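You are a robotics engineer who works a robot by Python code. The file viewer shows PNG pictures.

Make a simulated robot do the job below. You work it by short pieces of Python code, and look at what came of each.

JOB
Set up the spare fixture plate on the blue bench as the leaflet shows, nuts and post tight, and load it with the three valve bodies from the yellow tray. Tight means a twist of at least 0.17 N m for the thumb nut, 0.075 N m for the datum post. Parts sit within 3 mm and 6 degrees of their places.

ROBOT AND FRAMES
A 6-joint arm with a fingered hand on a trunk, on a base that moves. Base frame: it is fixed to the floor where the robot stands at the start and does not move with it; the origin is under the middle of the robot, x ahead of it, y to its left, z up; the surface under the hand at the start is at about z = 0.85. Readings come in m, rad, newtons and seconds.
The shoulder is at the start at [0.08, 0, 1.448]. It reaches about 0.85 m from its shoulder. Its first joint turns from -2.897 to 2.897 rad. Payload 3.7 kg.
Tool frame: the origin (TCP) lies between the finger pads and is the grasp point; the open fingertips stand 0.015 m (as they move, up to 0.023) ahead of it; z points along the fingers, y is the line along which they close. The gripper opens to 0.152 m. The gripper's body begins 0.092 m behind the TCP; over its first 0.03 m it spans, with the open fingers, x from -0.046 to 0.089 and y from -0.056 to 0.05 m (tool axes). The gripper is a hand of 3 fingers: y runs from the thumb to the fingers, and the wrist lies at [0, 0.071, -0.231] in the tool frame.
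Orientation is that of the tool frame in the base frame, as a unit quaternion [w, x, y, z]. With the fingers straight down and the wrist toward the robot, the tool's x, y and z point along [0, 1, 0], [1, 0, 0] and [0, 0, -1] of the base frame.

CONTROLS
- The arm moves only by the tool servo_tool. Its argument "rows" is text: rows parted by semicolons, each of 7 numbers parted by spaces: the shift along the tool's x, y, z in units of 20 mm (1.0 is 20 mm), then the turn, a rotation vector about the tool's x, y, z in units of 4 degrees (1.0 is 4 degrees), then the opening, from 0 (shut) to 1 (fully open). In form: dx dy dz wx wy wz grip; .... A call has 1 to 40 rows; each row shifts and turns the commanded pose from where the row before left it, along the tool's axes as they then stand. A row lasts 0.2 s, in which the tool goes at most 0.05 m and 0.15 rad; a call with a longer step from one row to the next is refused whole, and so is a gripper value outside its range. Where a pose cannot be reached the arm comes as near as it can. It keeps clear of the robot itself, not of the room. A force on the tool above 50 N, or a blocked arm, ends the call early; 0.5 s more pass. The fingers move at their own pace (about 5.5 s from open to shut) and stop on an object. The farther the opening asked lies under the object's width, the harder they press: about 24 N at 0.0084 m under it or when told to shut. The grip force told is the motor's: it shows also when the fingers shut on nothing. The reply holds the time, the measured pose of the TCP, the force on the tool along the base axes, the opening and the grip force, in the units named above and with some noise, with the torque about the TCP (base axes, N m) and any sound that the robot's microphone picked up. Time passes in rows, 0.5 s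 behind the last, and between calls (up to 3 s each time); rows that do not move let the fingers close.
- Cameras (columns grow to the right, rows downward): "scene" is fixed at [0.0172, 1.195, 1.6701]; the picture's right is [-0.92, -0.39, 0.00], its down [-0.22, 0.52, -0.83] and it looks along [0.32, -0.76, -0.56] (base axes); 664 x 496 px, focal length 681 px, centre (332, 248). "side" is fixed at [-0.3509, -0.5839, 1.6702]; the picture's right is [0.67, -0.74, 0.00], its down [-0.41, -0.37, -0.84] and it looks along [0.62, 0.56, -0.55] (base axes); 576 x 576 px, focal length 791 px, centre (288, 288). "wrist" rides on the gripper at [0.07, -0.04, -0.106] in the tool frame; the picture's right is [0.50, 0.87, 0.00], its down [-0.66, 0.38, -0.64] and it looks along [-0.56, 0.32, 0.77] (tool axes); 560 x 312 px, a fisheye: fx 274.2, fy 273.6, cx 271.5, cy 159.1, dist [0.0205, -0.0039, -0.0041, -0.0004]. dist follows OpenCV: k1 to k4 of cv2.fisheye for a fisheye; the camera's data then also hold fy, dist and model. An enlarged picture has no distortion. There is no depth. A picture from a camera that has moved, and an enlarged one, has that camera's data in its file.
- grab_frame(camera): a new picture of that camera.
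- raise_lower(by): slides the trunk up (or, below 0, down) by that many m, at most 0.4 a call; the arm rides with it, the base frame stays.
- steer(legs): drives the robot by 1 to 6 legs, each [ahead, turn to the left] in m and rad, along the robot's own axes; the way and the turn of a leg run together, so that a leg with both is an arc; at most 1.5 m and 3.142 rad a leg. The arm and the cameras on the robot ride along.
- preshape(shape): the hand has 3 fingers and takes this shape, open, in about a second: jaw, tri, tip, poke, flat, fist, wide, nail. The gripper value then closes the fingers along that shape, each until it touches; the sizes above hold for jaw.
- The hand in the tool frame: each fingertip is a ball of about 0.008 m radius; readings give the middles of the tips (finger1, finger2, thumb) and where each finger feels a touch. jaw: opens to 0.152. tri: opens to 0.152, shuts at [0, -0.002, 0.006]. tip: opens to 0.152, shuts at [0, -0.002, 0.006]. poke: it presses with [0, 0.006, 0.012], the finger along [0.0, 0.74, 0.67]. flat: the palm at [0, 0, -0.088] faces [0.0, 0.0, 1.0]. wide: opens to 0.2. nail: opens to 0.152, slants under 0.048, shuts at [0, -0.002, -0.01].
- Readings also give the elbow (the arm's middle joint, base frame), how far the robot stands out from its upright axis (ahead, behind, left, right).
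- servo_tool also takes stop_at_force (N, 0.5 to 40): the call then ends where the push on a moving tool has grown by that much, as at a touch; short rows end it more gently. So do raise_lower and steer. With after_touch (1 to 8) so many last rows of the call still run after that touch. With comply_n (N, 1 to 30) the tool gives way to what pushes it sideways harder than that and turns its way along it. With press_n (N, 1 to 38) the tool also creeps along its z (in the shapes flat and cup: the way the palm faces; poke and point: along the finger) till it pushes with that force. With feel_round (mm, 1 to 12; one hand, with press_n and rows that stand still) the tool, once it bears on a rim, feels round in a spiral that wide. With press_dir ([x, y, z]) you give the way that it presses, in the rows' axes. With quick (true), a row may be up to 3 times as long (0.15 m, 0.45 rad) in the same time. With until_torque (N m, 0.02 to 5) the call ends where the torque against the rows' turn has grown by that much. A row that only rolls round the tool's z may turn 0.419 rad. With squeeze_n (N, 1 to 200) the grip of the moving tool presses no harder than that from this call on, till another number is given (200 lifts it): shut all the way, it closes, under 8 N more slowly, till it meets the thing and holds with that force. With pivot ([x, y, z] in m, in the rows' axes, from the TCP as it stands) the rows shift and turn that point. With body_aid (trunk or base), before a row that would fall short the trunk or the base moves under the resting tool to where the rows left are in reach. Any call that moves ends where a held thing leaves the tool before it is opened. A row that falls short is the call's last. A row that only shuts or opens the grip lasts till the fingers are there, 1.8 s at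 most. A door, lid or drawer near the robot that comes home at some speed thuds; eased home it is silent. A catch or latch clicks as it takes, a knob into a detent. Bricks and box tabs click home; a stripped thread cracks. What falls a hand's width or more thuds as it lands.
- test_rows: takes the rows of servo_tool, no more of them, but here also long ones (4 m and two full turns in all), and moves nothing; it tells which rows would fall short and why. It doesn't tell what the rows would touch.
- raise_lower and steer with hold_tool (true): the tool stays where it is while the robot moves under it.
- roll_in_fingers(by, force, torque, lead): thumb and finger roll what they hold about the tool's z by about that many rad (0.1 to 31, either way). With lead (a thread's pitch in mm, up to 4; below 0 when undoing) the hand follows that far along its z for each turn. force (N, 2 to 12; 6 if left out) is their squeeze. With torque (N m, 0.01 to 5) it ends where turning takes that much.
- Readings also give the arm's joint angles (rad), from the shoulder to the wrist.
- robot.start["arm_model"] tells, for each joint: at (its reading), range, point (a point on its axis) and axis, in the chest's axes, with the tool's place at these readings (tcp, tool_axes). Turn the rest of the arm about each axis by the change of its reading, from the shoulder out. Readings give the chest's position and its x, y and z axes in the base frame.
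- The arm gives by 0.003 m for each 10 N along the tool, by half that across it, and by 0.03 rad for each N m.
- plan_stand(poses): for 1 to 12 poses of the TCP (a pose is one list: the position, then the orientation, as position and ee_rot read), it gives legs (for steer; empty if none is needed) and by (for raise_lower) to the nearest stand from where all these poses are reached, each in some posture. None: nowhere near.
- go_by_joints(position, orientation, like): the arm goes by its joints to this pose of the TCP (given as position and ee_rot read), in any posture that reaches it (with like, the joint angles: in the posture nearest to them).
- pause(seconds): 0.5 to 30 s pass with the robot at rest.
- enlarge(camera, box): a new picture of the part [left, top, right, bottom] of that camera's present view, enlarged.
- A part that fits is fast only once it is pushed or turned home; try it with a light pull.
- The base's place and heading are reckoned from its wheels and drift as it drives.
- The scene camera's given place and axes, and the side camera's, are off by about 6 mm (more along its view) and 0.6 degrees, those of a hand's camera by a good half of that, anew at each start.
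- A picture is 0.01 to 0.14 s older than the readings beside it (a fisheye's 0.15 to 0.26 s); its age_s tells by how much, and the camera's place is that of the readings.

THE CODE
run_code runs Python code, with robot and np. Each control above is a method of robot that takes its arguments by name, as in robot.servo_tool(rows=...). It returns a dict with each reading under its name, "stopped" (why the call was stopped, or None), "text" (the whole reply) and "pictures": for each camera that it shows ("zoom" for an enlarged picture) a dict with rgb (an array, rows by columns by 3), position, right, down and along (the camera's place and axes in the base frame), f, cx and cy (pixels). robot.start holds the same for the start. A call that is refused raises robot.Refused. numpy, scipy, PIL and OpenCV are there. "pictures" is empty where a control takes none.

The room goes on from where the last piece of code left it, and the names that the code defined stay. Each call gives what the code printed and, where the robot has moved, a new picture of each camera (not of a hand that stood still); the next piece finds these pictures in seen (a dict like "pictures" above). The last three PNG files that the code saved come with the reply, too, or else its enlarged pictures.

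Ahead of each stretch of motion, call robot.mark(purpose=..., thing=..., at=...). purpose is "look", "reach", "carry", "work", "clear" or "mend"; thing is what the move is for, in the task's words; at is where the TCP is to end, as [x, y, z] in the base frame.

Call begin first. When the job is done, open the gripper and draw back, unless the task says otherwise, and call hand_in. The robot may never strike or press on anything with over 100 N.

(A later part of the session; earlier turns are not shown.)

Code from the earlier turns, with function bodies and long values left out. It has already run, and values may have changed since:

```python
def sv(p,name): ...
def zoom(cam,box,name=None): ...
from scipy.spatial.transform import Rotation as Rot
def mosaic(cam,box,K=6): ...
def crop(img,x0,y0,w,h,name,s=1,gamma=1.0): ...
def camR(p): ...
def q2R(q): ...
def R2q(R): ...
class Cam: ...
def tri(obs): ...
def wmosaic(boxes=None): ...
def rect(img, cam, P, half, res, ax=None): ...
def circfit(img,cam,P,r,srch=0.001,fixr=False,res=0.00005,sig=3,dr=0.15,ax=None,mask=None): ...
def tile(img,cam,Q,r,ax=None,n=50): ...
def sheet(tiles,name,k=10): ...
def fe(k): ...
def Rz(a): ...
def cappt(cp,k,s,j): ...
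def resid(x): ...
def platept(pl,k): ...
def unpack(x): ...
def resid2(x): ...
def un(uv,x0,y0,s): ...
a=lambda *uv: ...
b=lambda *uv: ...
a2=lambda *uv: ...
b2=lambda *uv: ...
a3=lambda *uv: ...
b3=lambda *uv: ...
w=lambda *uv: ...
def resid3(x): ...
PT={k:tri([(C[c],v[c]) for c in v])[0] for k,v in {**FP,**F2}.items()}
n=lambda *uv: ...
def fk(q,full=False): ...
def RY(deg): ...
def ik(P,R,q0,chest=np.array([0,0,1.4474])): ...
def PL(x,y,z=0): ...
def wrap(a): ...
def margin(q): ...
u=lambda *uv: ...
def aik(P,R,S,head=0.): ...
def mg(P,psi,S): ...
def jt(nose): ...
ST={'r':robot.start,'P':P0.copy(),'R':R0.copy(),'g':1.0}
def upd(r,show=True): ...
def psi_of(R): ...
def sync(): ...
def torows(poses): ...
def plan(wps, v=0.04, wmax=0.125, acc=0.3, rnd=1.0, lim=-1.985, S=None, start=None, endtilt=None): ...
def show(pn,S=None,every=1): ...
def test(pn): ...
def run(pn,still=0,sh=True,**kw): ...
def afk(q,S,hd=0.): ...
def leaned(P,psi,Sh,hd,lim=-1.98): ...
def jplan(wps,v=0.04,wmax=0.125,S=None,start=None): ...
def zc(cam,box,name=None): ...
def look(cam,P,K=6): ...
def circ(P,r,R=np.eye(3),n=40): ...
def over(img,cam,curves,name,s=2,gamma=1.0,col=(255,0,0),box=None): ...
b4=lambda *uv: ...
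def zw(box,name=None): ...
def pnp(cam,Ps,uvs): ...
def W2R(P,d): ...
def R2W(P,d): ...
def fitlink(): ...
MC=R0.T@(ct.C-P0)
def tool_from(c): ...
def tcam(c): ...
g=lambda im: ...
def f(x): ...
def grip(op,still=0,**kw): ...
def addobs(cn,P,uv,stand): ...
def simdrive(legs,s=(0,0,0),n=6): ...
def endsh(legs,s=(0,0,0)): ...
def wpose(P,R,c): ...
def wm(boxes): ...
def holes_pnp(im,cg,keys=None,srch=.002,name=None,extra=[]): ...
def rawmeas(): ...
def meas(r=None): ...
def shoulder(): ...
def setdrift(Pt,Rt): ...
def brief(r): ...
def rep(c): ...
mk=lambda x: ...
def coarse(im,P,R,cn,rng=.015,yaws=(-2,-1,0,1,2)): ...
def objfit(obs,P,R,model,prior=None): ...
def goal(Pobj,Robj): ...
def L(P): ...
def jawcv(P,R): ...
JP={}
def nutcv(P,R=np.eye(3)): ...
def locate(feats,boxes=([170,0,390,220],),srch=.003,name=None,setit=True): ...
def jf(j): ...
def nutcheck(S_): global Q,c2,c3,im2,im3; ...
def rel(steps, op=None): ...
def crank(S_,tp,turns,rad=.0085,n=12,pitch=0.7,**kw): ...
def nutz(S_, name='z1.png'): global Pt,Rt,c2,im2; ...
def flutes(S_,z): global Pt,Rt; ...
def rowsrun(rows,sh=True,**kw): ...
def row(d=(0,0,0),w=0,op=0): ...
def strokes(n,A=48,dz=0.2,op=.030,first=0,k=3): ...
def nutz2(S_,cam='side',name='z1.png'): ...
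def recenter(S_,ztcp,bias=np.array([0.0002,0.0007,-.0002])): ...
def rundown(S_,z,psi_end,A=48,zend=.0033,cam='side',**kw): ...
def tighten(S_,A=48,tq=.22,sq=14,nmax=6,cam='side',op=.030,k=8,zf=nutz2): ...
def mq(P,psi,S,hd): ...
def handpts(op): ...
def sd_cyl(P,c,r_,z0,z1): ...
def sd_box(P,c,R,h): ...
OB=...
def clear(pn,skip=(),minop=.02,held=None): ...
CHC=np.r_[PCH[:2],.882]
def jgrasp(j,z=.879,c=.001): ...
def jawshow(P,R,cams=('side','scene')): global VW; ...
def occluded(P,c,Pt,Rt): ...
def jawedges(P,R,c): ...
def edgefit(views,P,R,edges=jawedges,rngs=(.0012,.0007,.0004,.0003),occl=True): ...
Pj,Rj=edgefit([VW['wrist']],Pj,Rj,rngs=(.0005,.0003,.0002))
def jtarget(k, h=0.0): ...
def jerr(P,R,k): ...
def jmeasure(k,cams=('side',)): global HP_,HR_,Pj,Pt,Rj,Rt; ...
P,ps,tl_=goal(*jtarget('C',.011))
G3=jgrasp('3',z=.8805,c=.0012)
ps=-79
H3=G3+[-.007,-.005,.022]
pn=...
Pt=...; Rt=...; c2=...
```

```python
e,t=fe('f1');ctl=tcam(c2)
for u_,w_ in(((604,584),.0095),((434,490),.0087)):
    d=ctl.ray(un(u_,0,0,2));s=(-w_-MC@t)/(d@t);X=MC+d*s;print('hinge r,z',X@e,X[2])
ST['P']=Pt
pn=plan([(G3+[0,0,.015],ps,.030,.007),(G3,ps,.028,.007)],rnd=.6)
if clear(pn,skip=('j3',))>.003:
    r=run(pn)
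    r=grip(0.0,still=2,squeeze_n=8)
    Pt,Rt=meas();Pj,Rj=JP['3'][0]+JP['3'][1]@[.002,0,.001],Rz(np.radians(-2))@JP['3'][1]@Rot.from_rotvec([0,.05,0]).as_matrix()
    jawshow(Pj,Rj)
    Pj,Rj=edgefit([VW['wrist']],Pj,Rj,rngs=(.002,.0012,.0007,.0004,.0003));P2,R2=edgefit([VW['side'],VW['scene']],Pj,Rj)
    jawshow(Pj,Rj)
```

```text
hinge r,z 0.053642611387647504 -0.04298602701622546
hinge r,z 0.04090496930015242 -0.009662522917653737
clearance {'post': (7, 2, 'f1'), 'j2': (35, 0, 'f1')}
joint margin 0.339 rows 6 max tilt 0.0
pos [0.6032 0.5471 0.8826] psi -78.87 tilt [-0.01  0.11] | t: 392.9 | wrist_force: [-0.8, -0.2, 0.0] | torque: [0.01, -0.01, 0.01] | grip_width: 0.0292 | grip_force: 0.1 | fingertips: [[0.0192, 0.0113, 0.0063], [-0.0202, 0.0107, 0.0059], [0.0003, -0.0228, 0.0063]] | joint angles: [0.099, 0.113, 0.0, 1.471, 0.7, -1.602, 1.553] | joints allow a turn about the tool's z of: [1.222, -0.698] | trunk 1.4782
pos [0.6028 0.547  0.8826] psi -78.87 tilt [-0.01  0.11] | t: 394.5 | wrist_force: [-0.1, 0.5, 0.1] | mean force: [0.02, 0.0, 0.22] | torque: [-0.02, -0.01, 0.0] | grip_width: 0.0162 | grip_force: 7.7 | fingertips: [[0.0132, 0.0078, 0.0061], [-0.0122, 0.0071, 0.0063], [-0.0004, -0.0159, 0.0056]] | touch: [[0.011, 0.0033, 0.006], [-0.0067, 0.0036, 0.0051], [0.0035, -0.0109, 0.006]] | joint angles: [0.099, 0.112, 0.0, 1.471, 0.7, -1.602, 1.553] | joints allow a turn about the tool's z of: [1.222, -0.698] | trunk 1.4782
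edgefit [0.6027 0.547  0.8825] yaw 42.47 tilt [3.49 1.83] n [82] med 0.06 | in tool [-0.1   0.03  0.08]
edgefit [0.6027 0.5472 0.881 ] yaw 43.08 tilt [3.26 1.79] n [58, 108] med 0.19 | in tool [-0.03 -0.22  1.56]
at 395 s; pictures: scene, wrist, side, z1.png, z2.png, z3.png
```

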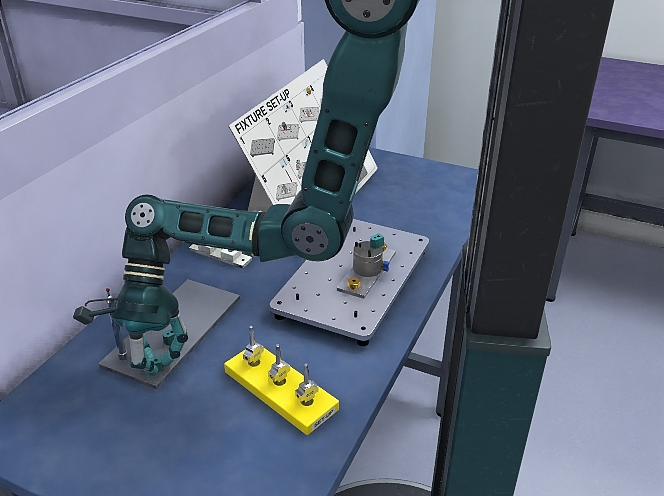

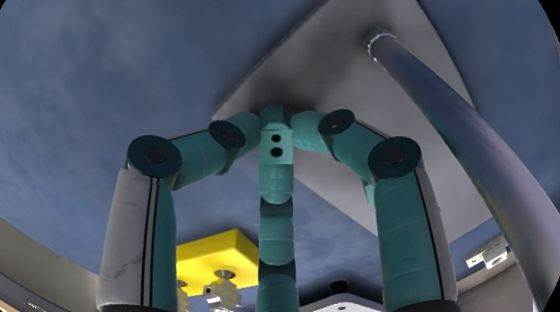

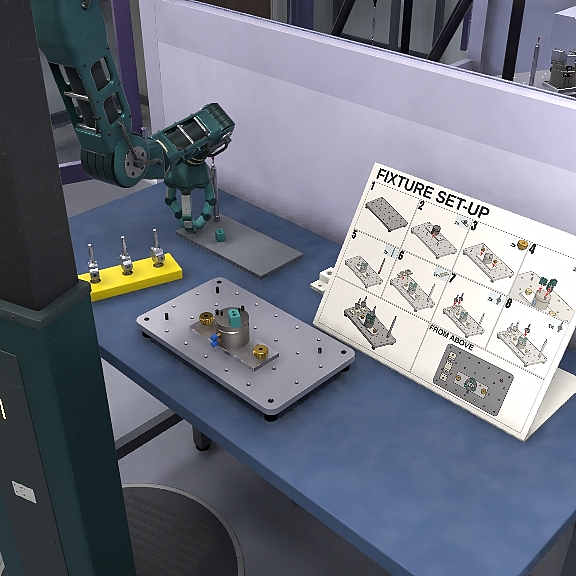

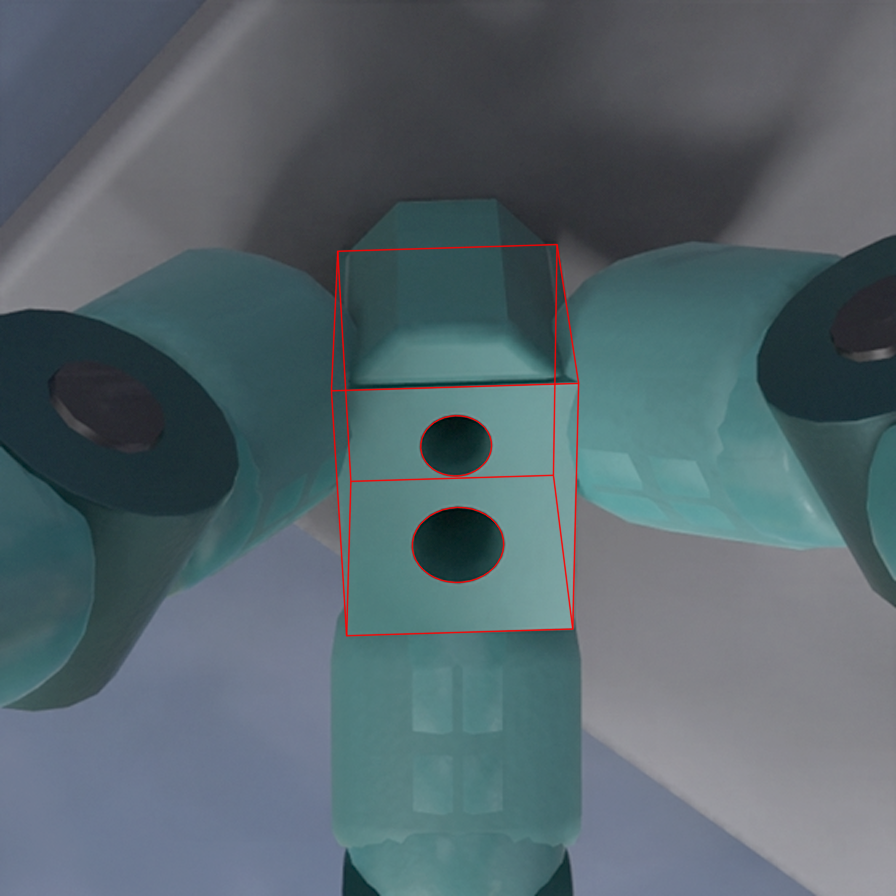

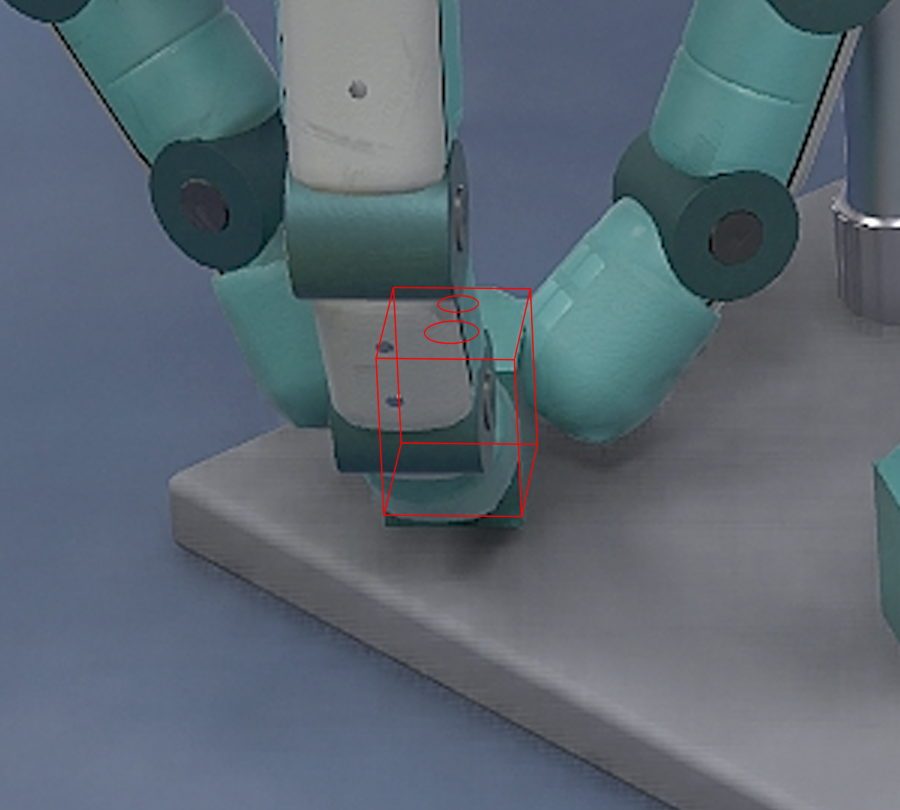

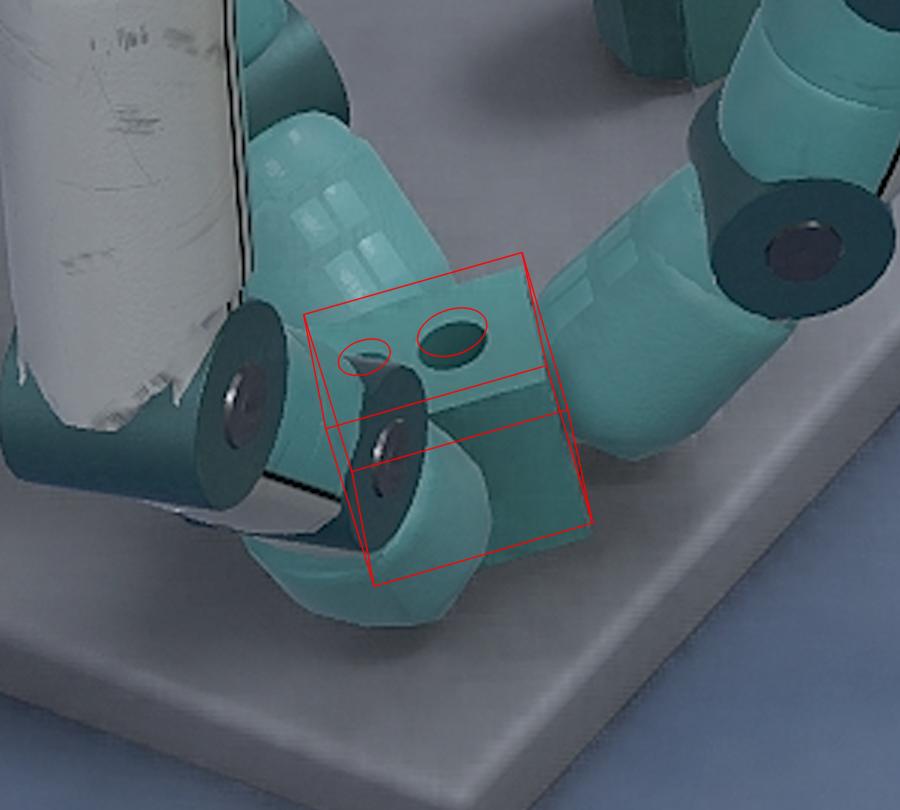

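```python
Pt=Pt+(P2-Pj);HP_=Rt.T@(P2-Pt)+Rt.T@(-Rj[:,0]*.0003);HR_=Rt.T@Rz(np.radians(42.6))
ST['P']=Pt
P,ps,tl_=goal(*jtarget('A',.0125));print(P,ps,tl_)
def cat(*pns): return {'poses':sum([p['poses'] for p in pns],[]),'psi':pns[-1]['psi'],'tl':np.concatenate([p['tl'] for p in pns])}
pn=jplan([(ST['P']+[-.006,-.002,.018],-79,None),([.565,.50,.945],-70,None),([.535,.37,.985],-15,None),([.42,.215,.99],46,None),(P+[0,0,.012],ps,None),(P,ps,None)])
OB['chuck']=lambda P:sd_cyl(P,CHC,.028,.88,.935)
show(pn);clear(pn,skip=('j3',),minop=.015,held=np.array([[0,0,.009,.012]]));test(pn)
```

```text
[0.3902 0.1836 0.9673] 55.67901404028651 [-0.0016  0.0013 -0.    ]
0 [0.5989 0.5461 0.8936] psi -79 tilt 0.1 g 0.000 w 0.01 (array([ 0.09,  0.1 ,  0.  ,  1.54,  0.7 , -1.63,  1.6 ]), 0.33)
1 [0.5865 0.5359 0.9143] psi -76 tilt 0.4 g 0.000 w 0.06 (array([ 0.12,  0.07,  0.  ,  1.65,  0.71, -1.76,  1.59]), 0.32)
2 [0.5668 0.5096 0.9368] psi -71 tilt 1.4 g 0.000 w 0.09 (array([ 0.19,  0.04,  0.  ,  1.77,  0.73, -1.94,  1.55]), 0.31)
3 [0.5683 0.4891 0.9514] psi -69 tilt 4.7 g 0.000 w 0.11 (array([ 0.25, -0.02,  0.  ,  1.9 ,  0.71, -1.98,  1.44]), 0.29)
4 [0.5688 0.4723 0.9558] psi -66 tilt 10.9 g 0.000 w 0.12 (array([ 0.29, -0.07,  0.  ,  1.98,  0.65, -1.98,  1.31]), 0.27)
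5 [0.5671 0.4564 0.9592] psi -61 tilt 16.5 g 0.000 w 0.12 (array([ 0.31, -0.12,  0.  ,  2.05,  0.59, -1.98,  1.17]), 0.25)
6 [0.5641 0.4417 0.9628] psi -56 tilt 21.5 g 0.000 w 0.12 (array([ 0.33, -0.17,  0.  ,  2.11,  0.51, -1.98,  1.02]), 0.23)
7 [0.5601 0.4281 0.967 ] psi -51 tilt 25.9 g 0.000 w 0.12 (array([ 0.35, -0.22,  0.  ,  2.16,  0.44, -1.98,  0.87]), 0.22)
8 [0.5553 0.4156 0.9714] psi -45 tilt 29.8 g 0.000 w 0.12 (array([ 0.37, -0.26,  0.  ,  2.2 ,  0.36, -1.98,  0.72]), 0.2)
9 [0.5501 0.4042 0.9759] psi -38 tilt 32.9 g 0.000 w 0.12 (array([ 0.39, -0.29,  0.  ,  2.24,  0.29, -1.98,  0.57]), 0.19)
10 [0.5447 0.3936 0.9799] psi -32 tilt 35.4 g 0.000 w 0.12 (array([ 0.42, -0.32,  0.  ,  2.27,  0.21, -1.98,  0.42]), 0.18)
11 [0.5396 0.3835 0.9831] psi -25 tilt 37.1 g 0.000 w 0.12 (array([ 0.44, -0.35,  0.  ,  2.29,  0.13, -1.98,  0.26]), 0.17)
12 [0.5357 0.3733 0.9848] psi -17 tilt 38.0 g 0.000 w 0.12 (array([ 0.47, -0.36,  0.  ,  2.31,  0.05, -1.98,  0.1 ]), 0.17)
13 [0.5342 0.3619 0.9851] psi -10 tilt 38.1 g 0.000 w 0.12 (array([ 0.5 , -0.36,  0.  ,  2.31, -0.02, -1.98, -0.07]), 0.17)
14 [0.5334 0.3494 0.9849] psi -3 tilt 37.6 g 0.000 w 0.12 (array([ 0.54, -0.35,  0.  ,  2.3 , -0.1 , -1.98, -0.24]), 0.17)
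15 [0.5319 0.3359 0.9844] psi 5 tilt 36.3 g 0.000 w 0.12 (array([ 0.57, -0.33,  0.  ,  2.29, -0.18, -1.98, -0.41]), 0.18)
16 [0.5289 0.3215 0.9836] psi 11 tilt 34.3 g 0.000 w 0.12 (array([ 0.6 , -0.31,  0.  ,  2.28, -0.27, -1.98, -0.58]), 0.18)
17 [0.5238 0.3062 0.9828] psi 18 tilt 31.4 g 0.000 w 0.12 (array([ 0.64, -0.28,  0.  ,  2.26, -0.35, -1.98, -0.75]), 0.19)
18 [0.5163 0.2901 0.9823] psi 24 tilt 27.9 g 0.000 w 0.12 (array([ 0.68, -0.26,  0.  ,  2.25, -0.43, -1.98, -0.92]), 0.2)
19 [0.5058 0.2735 0.9823] psi 30 tilt 23.6 g 0.000 w 0.12 (array([ 0.72, -0.23,  0.  ,  2.23, -0.51, -1.97, -1.09]), 0.21)
20 [0.492  0.2569 0.9832] psi 35 tilt 18.7 g 0.000 w 0.12 (array([ 0.76, -0.2 ,  0.  ,  2.21, -0.59, -1.97, -1.27]), 0.22)
21 [0.4746 0.2407 0.9851] psi 39 tilt 13.2 g 0.000 w 0.12 (array([ 0.81, -0.17,  0.  ,  2.19, -0.66, -1.97, -1.44]), 0.23)
22 [0.4527 0.2261 0.9878] psi 43 tilt 7.3 g 0.000 w 0.12 (array([ 0.87, -0.15,  0.  ,  2.17, -0.72, -1.97, -1.62]), 0.24)
23 [0.4246 0.2157 0.99  ] psi 46 tilt 0.9 g 0.000 w 0.12 (array([ 0.95, -0.13,  0.  ,  2.16, -0.76, -1.96, -1.81]), 0.24)
24 [0.3959 0.1984 0.9846] psi 51 tilt 2.0 g 0.000 w 0.11 (array([ 1.09, -0.15,  0.  ,  2.16, -0.71, -1.84, -2.  ]), 0.24)
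25 [0.3901 0.1838 0.9794] psi 56 tilt 0.0 g 0.000 w 0.08 (array([ 1.15, -0.17,  0.  ,  2.16, -0.67, -1.71, -2.06]), 0.23)
26 [0.3902 0.1836 0.9673] psi 56 tilt 0.0 g 0.000 w 0.00 (array([ 1.15, -0.18,  0.  ,  2.12, -0.67, -1.67, -2.03]), 0.23)
clearance {'chuck': (11, 26, 'held'), 'post': (12, 0, 'f1'), 'j1': (6, 26, 'th'), 'j2': (37, 0, 'f1')}
joint margin 0.028 rows 27 max tilt 38.1
every row is in reach
fingertips at the last pose, as now bent (base frame): [[0.391, 0.188, 0.961], [0.412, 0.172, 0.962], [0.389, 0.16, 0.961]]
at 395 s; pictures: scene, wrist, side
```

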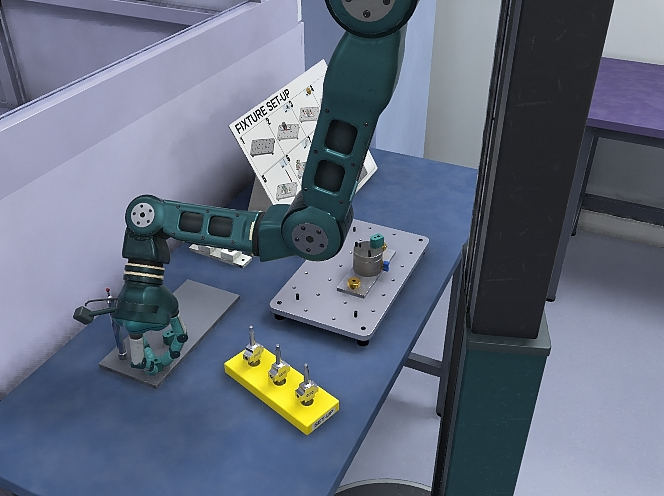

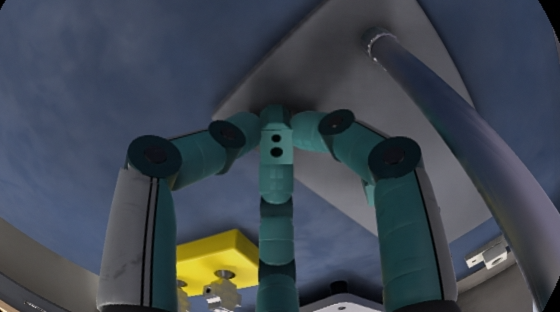

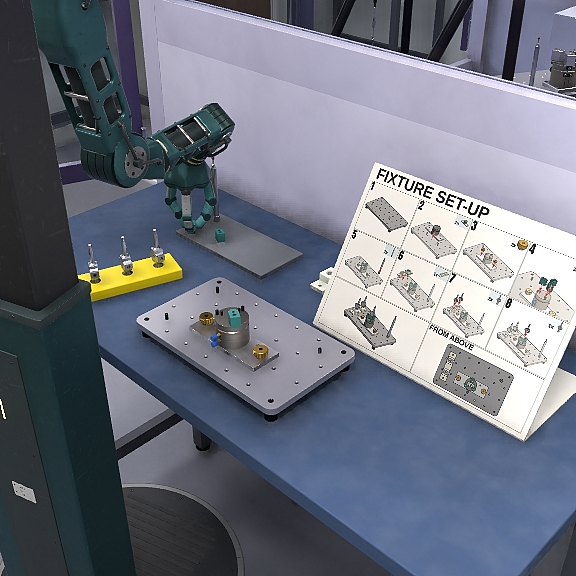

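```python
robot.mark(purpose='carry',thing='jaw',at=L(P-[0,0,.0125])); r=run(pn,still=2); jmeasure('A')
```

```text
pos [0.3918 0.1835 0.9653] psi 55.55 tilt [0.25 0.04] | t: 400.8 | wrist_force: [0.6, -0.7, -0.1] | mean force: [0.33, -0.07, -0.5] | torque: [0.0, -0.01, 0.0] | grip_width: 0.0155 | grip_force: 8.0 | fingertips: [[0.0132, 0.0082, 0.0064], [-0.0128, 0.0067, 0.0047], [-0.0004, -0.0159, 0.0056]] | touch: [[0.0111, 0.0033, 0.0065], [-0.0069, 0.0047, 0.0055], [0.0035, -0.011, 0.0059]] | joint angles: [1.157, -0.175, 0.0, 2.108, -0.663, -1.667, -2.025] | joints allow a turn about the tool's z of: [0.524, -0.873] | trunk 1.4782
holes 12 of 12 rms 0.09
TRUE [0.3916 0.1836 0.9654] psi 55.67 tilt [0.09 0.19] true-read [-0.12  0.05  0.05] 0.12 true-cmd [ 1.45 -0.07 -1.95] -0.01
edgefit [0.3921 0.1837 0.9649] yaw 176.79 tilt [-1.95  1.09] n [78] med 0.07 | in tool [-0.36  0.34  0.41]
edgefit [0.392  0.1837 0.9651] yaw 176.78 tilt [-1.74  1.35] n [80, 38] med 0.14 | in tool [-0.22  0.26  0.22]
foot errors big/small [array([ 1.99, -0.41, 10.41]), array([ 2.  , -0.35, 10.16])] rot [-1.34 -1.75 -0.4 ]
at 401 s; pictures: scene, wrist, side, z1.png, z2.png
```

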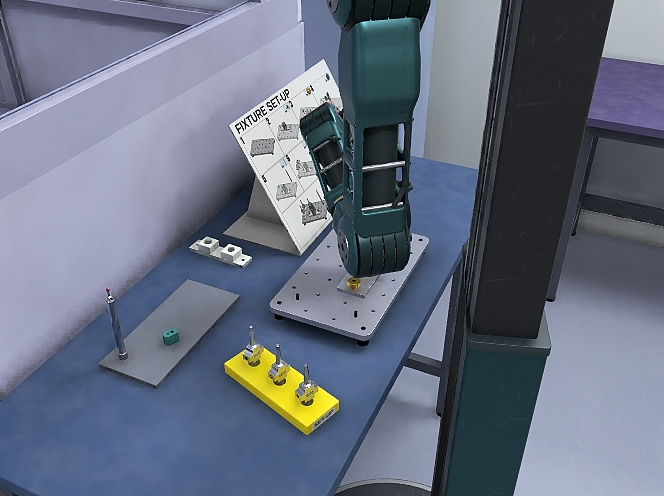

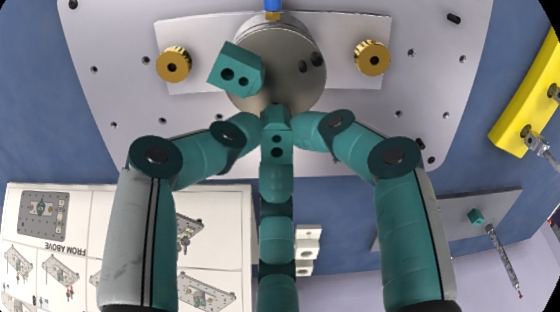

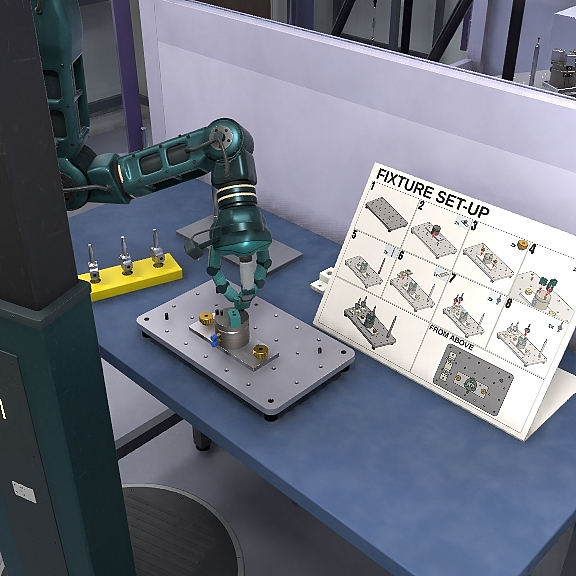

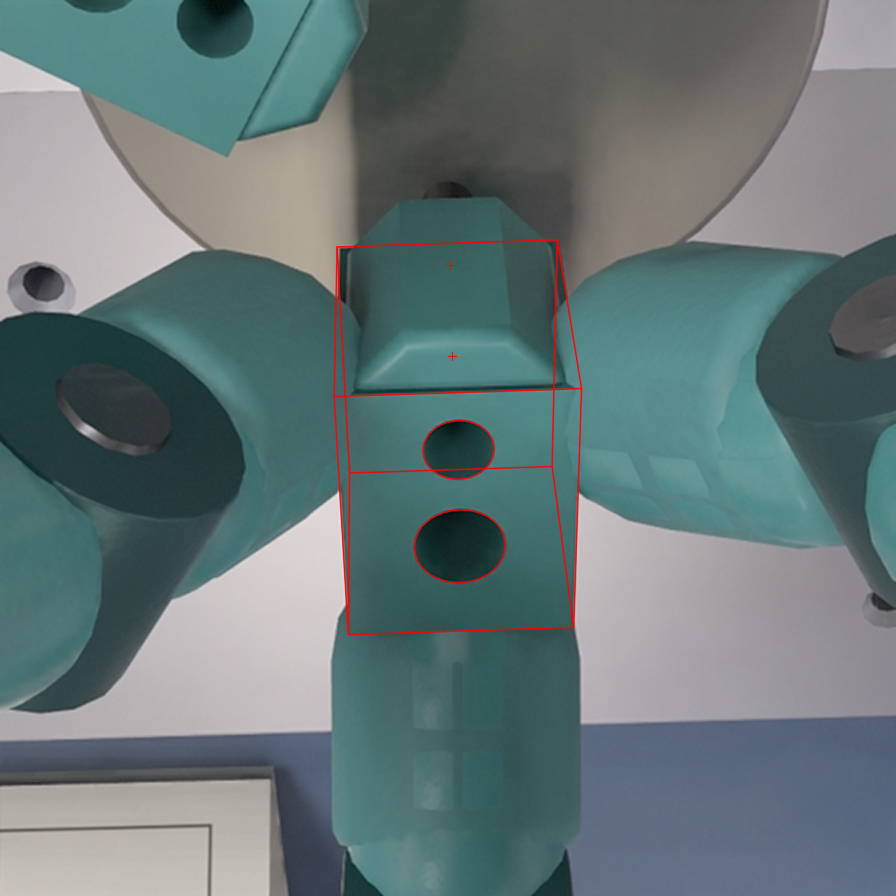

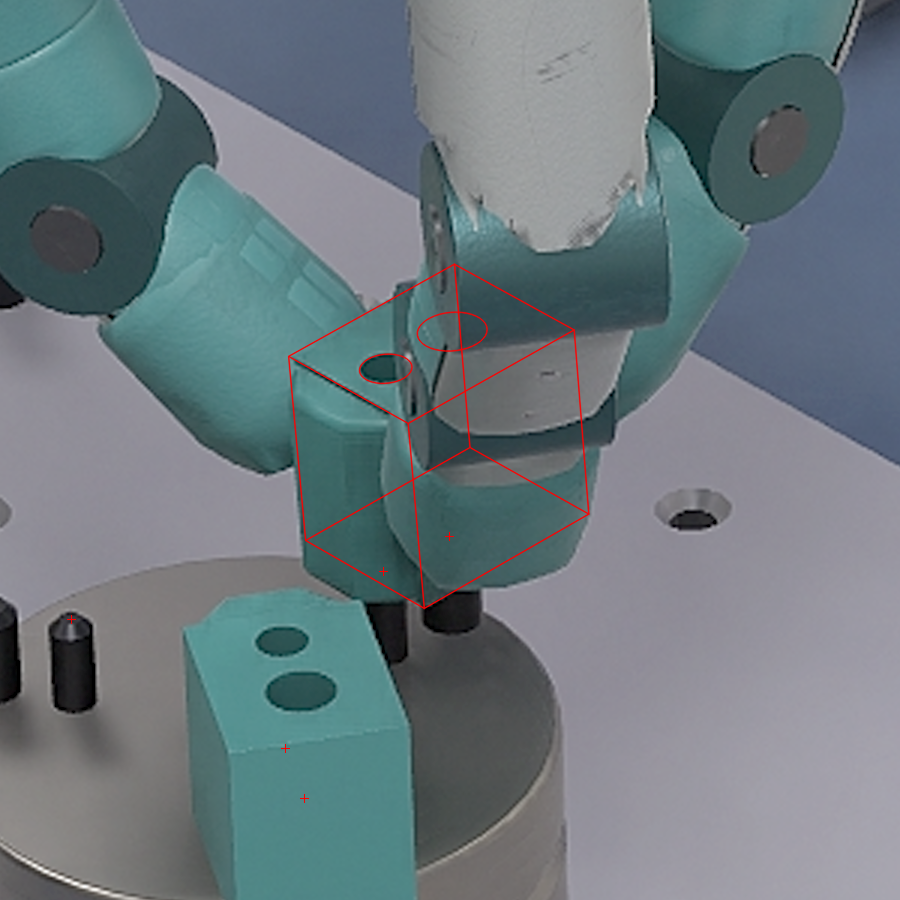

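```python
import inspect
ST['P'],ST['R']=Pt,Rt; P,ps,tl_=goal(*jtarget('A',.0105)); print(P,ps,np.degrees(tl_))
r=run(plan([(P,ps,None,.003)],endtilt=tl_*0.8,rnd=.5),still=2); jmeasure('A')
```

```text
[0.3903 0.1835 0.9655] 56.063943983971626 [1.5262 1.6608 0.    ]
pos [0.3895 0.1823 0.9666] psi 56.03 tilt [-1.37  1.02] | t: 402.1 | wrist_force: [-0.4, -0.4, -0.8] | mean force: [0.44, 0.03, -0.4] | torque: [0.0, -0.03, 0.02] | grip_width: 0.0153 | grip_force: 7.6 | fingertips: [[0.0144, 0.008, 0.0059], [-0.0128, 0.0067, 0.0047], [-0.0004, -0.0159, 0.0056]] | touch: [[0.0111, 0.0035, 0.0062], [-0.0067, 0.0038, 0.0053], [0.0032, -0.0105, 0.0061]] | joint angles: [1.157, -0.157, 0.0, 2.096, -0.672, -1.686, -2.054] | joints allow a turn about the tool's z of: [0.524, -0.873] | trunk 1.4782
holes 12 of 12 rms 0.12
TRUE [0.3898 0.1829 0.9663] psi 56.16 tilt [-1.33  1.12] true-read [ 0.37  0.6  -0.25] 0.13 true-cmd [-0.43 -0.59  0.89] 0.09
edgefit [0.3903 0.183  0.9659] yaw 177.27 tilt [-0.28  0.34] n [78] med 0.07 | in tool [-0.38  0.37  0.41]
edgefit [0.3903 0.183  0.9659] yaw 177.28 tilt [-0.35  0.19] n [78, 46] med 0.09 | in tool [-0.37  0.36  0.4 ]
foot errors big/small [array([-0.13, -0.65, 11.2 ]), array([-0.13, -0.67, 11.15])] rot [-0.19 -0.35  0.12]
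at 402 s; pictures: scene, wrist, side, z1.png, z2.png
```

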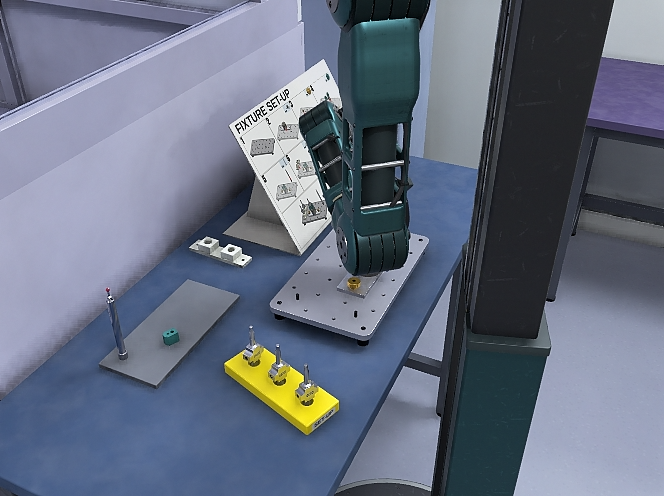

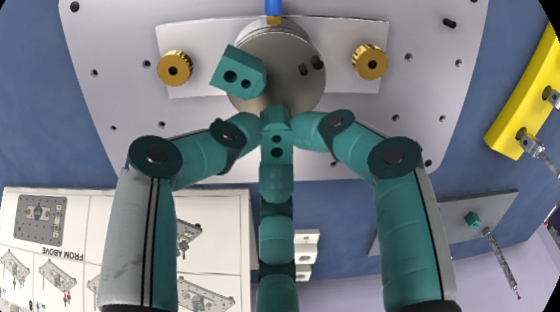

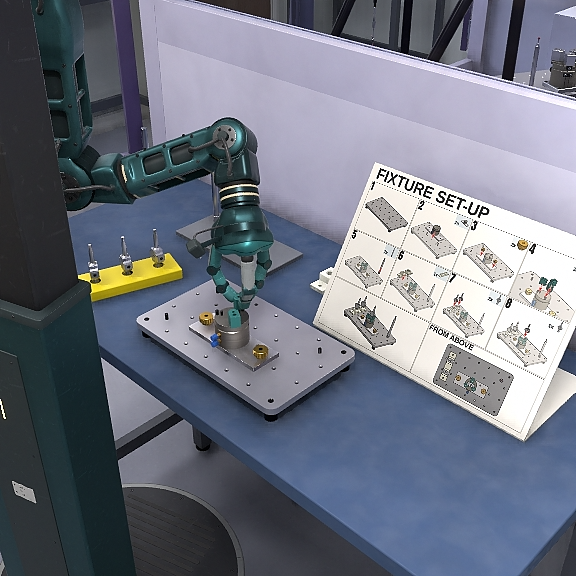

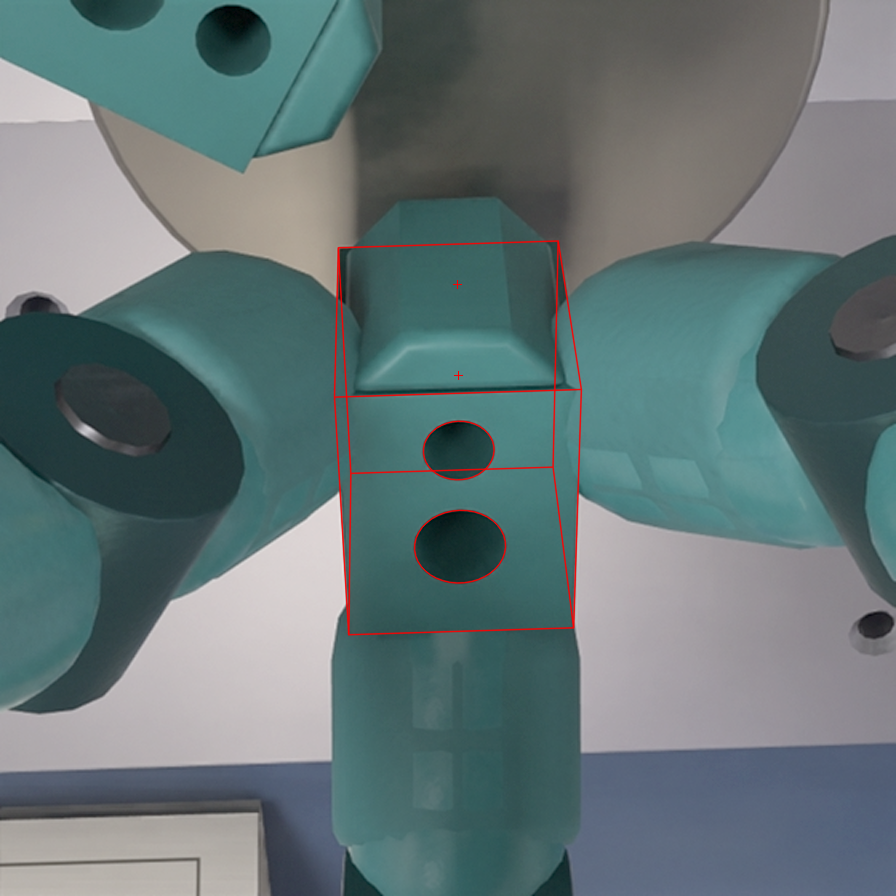

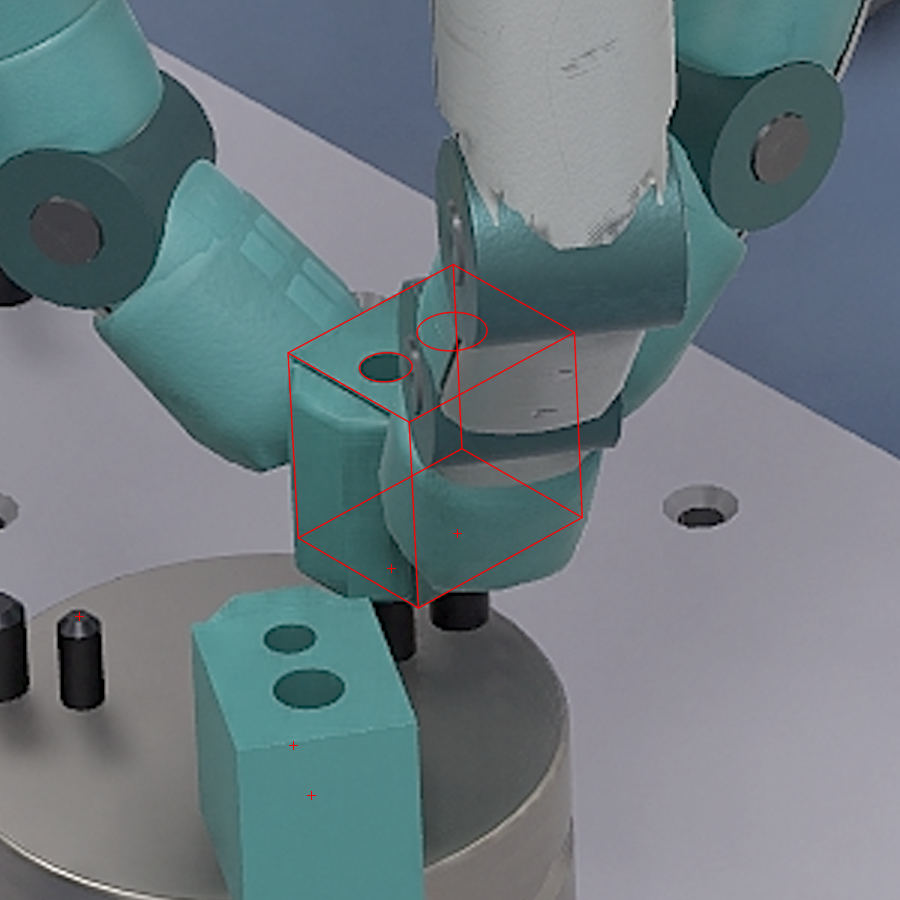

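```python
r=run(rel([(0.1,0.6,-1.5,1),(0,0,-7,4),(0,0,-5,5)]),still=2,stop_at_force=4); jmeasure('A')
```

```text
pos [0.3895 0.183  0.955 ] psi 56.03 tilt [-1.37  1.02] | t: 404.7 | wrist_force: [0.6, -1.1, 1.5] | torque: [-0.03, 0.05, 0.04] | grip_width: 0.0152 | grip_force: 8.5 | fingertips: [[0.0144, 0.008, 0.0059], [-0.0128, 0.0067, 0.0047], [-0.0004, -0.0159, 0.0056]] | touch: [[0.0114, 0.0027, 0.0054], [-0.0072, 0.0039, 0.006], [0.003, -0.0105, 0.0061]] | joint angles: [1.154, -0.166, 0.0, 2.059, -0.67, -1.653, -2.025] | joints allow a turn about the tool's z of: [0.524, -0.873] | stopped in row 11: the force on the tool changed by as much as was asked; the commanded pose now lies on the row's line, as far along as the tool got | trunk 1.4781
STOPPED stopped in row 11: the force on the tool changed by as much as was asked; the commanded pose now lies on the row's line, as far along as the tool got
holes 12 of 12 rms 0.08
TRUE [0.3903 0.1835 0.9549] psi 56.15 tilt [-1.34  1.13] true-read [ 0.83  0.5  -0.14] 0.12 true-cmd [ 0.83  0.5  -0.14] 0.12
edgefit [0.3908 0.1836 0.9548] yaw 177.28 tilt [-0.06  0.51] n [80] med 0.09 | in tool [-0.37  0.32  0.1 ]
edgefit [0.3907 0.1836 0.9549] yaw 177.29 tilt [0.04 0.34] n [82, 48] med 0.10 | in tool [-0.29  0.27 -0.02]
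foot errors big/small [array([ 0.07, -0.14,  0.13]), array([ 0.07, -0.16,  0.13])] rot [-0.34  0.05  0.13]
at 405 s; pictures: scene, wrist, side, z1.png, z2.png
```

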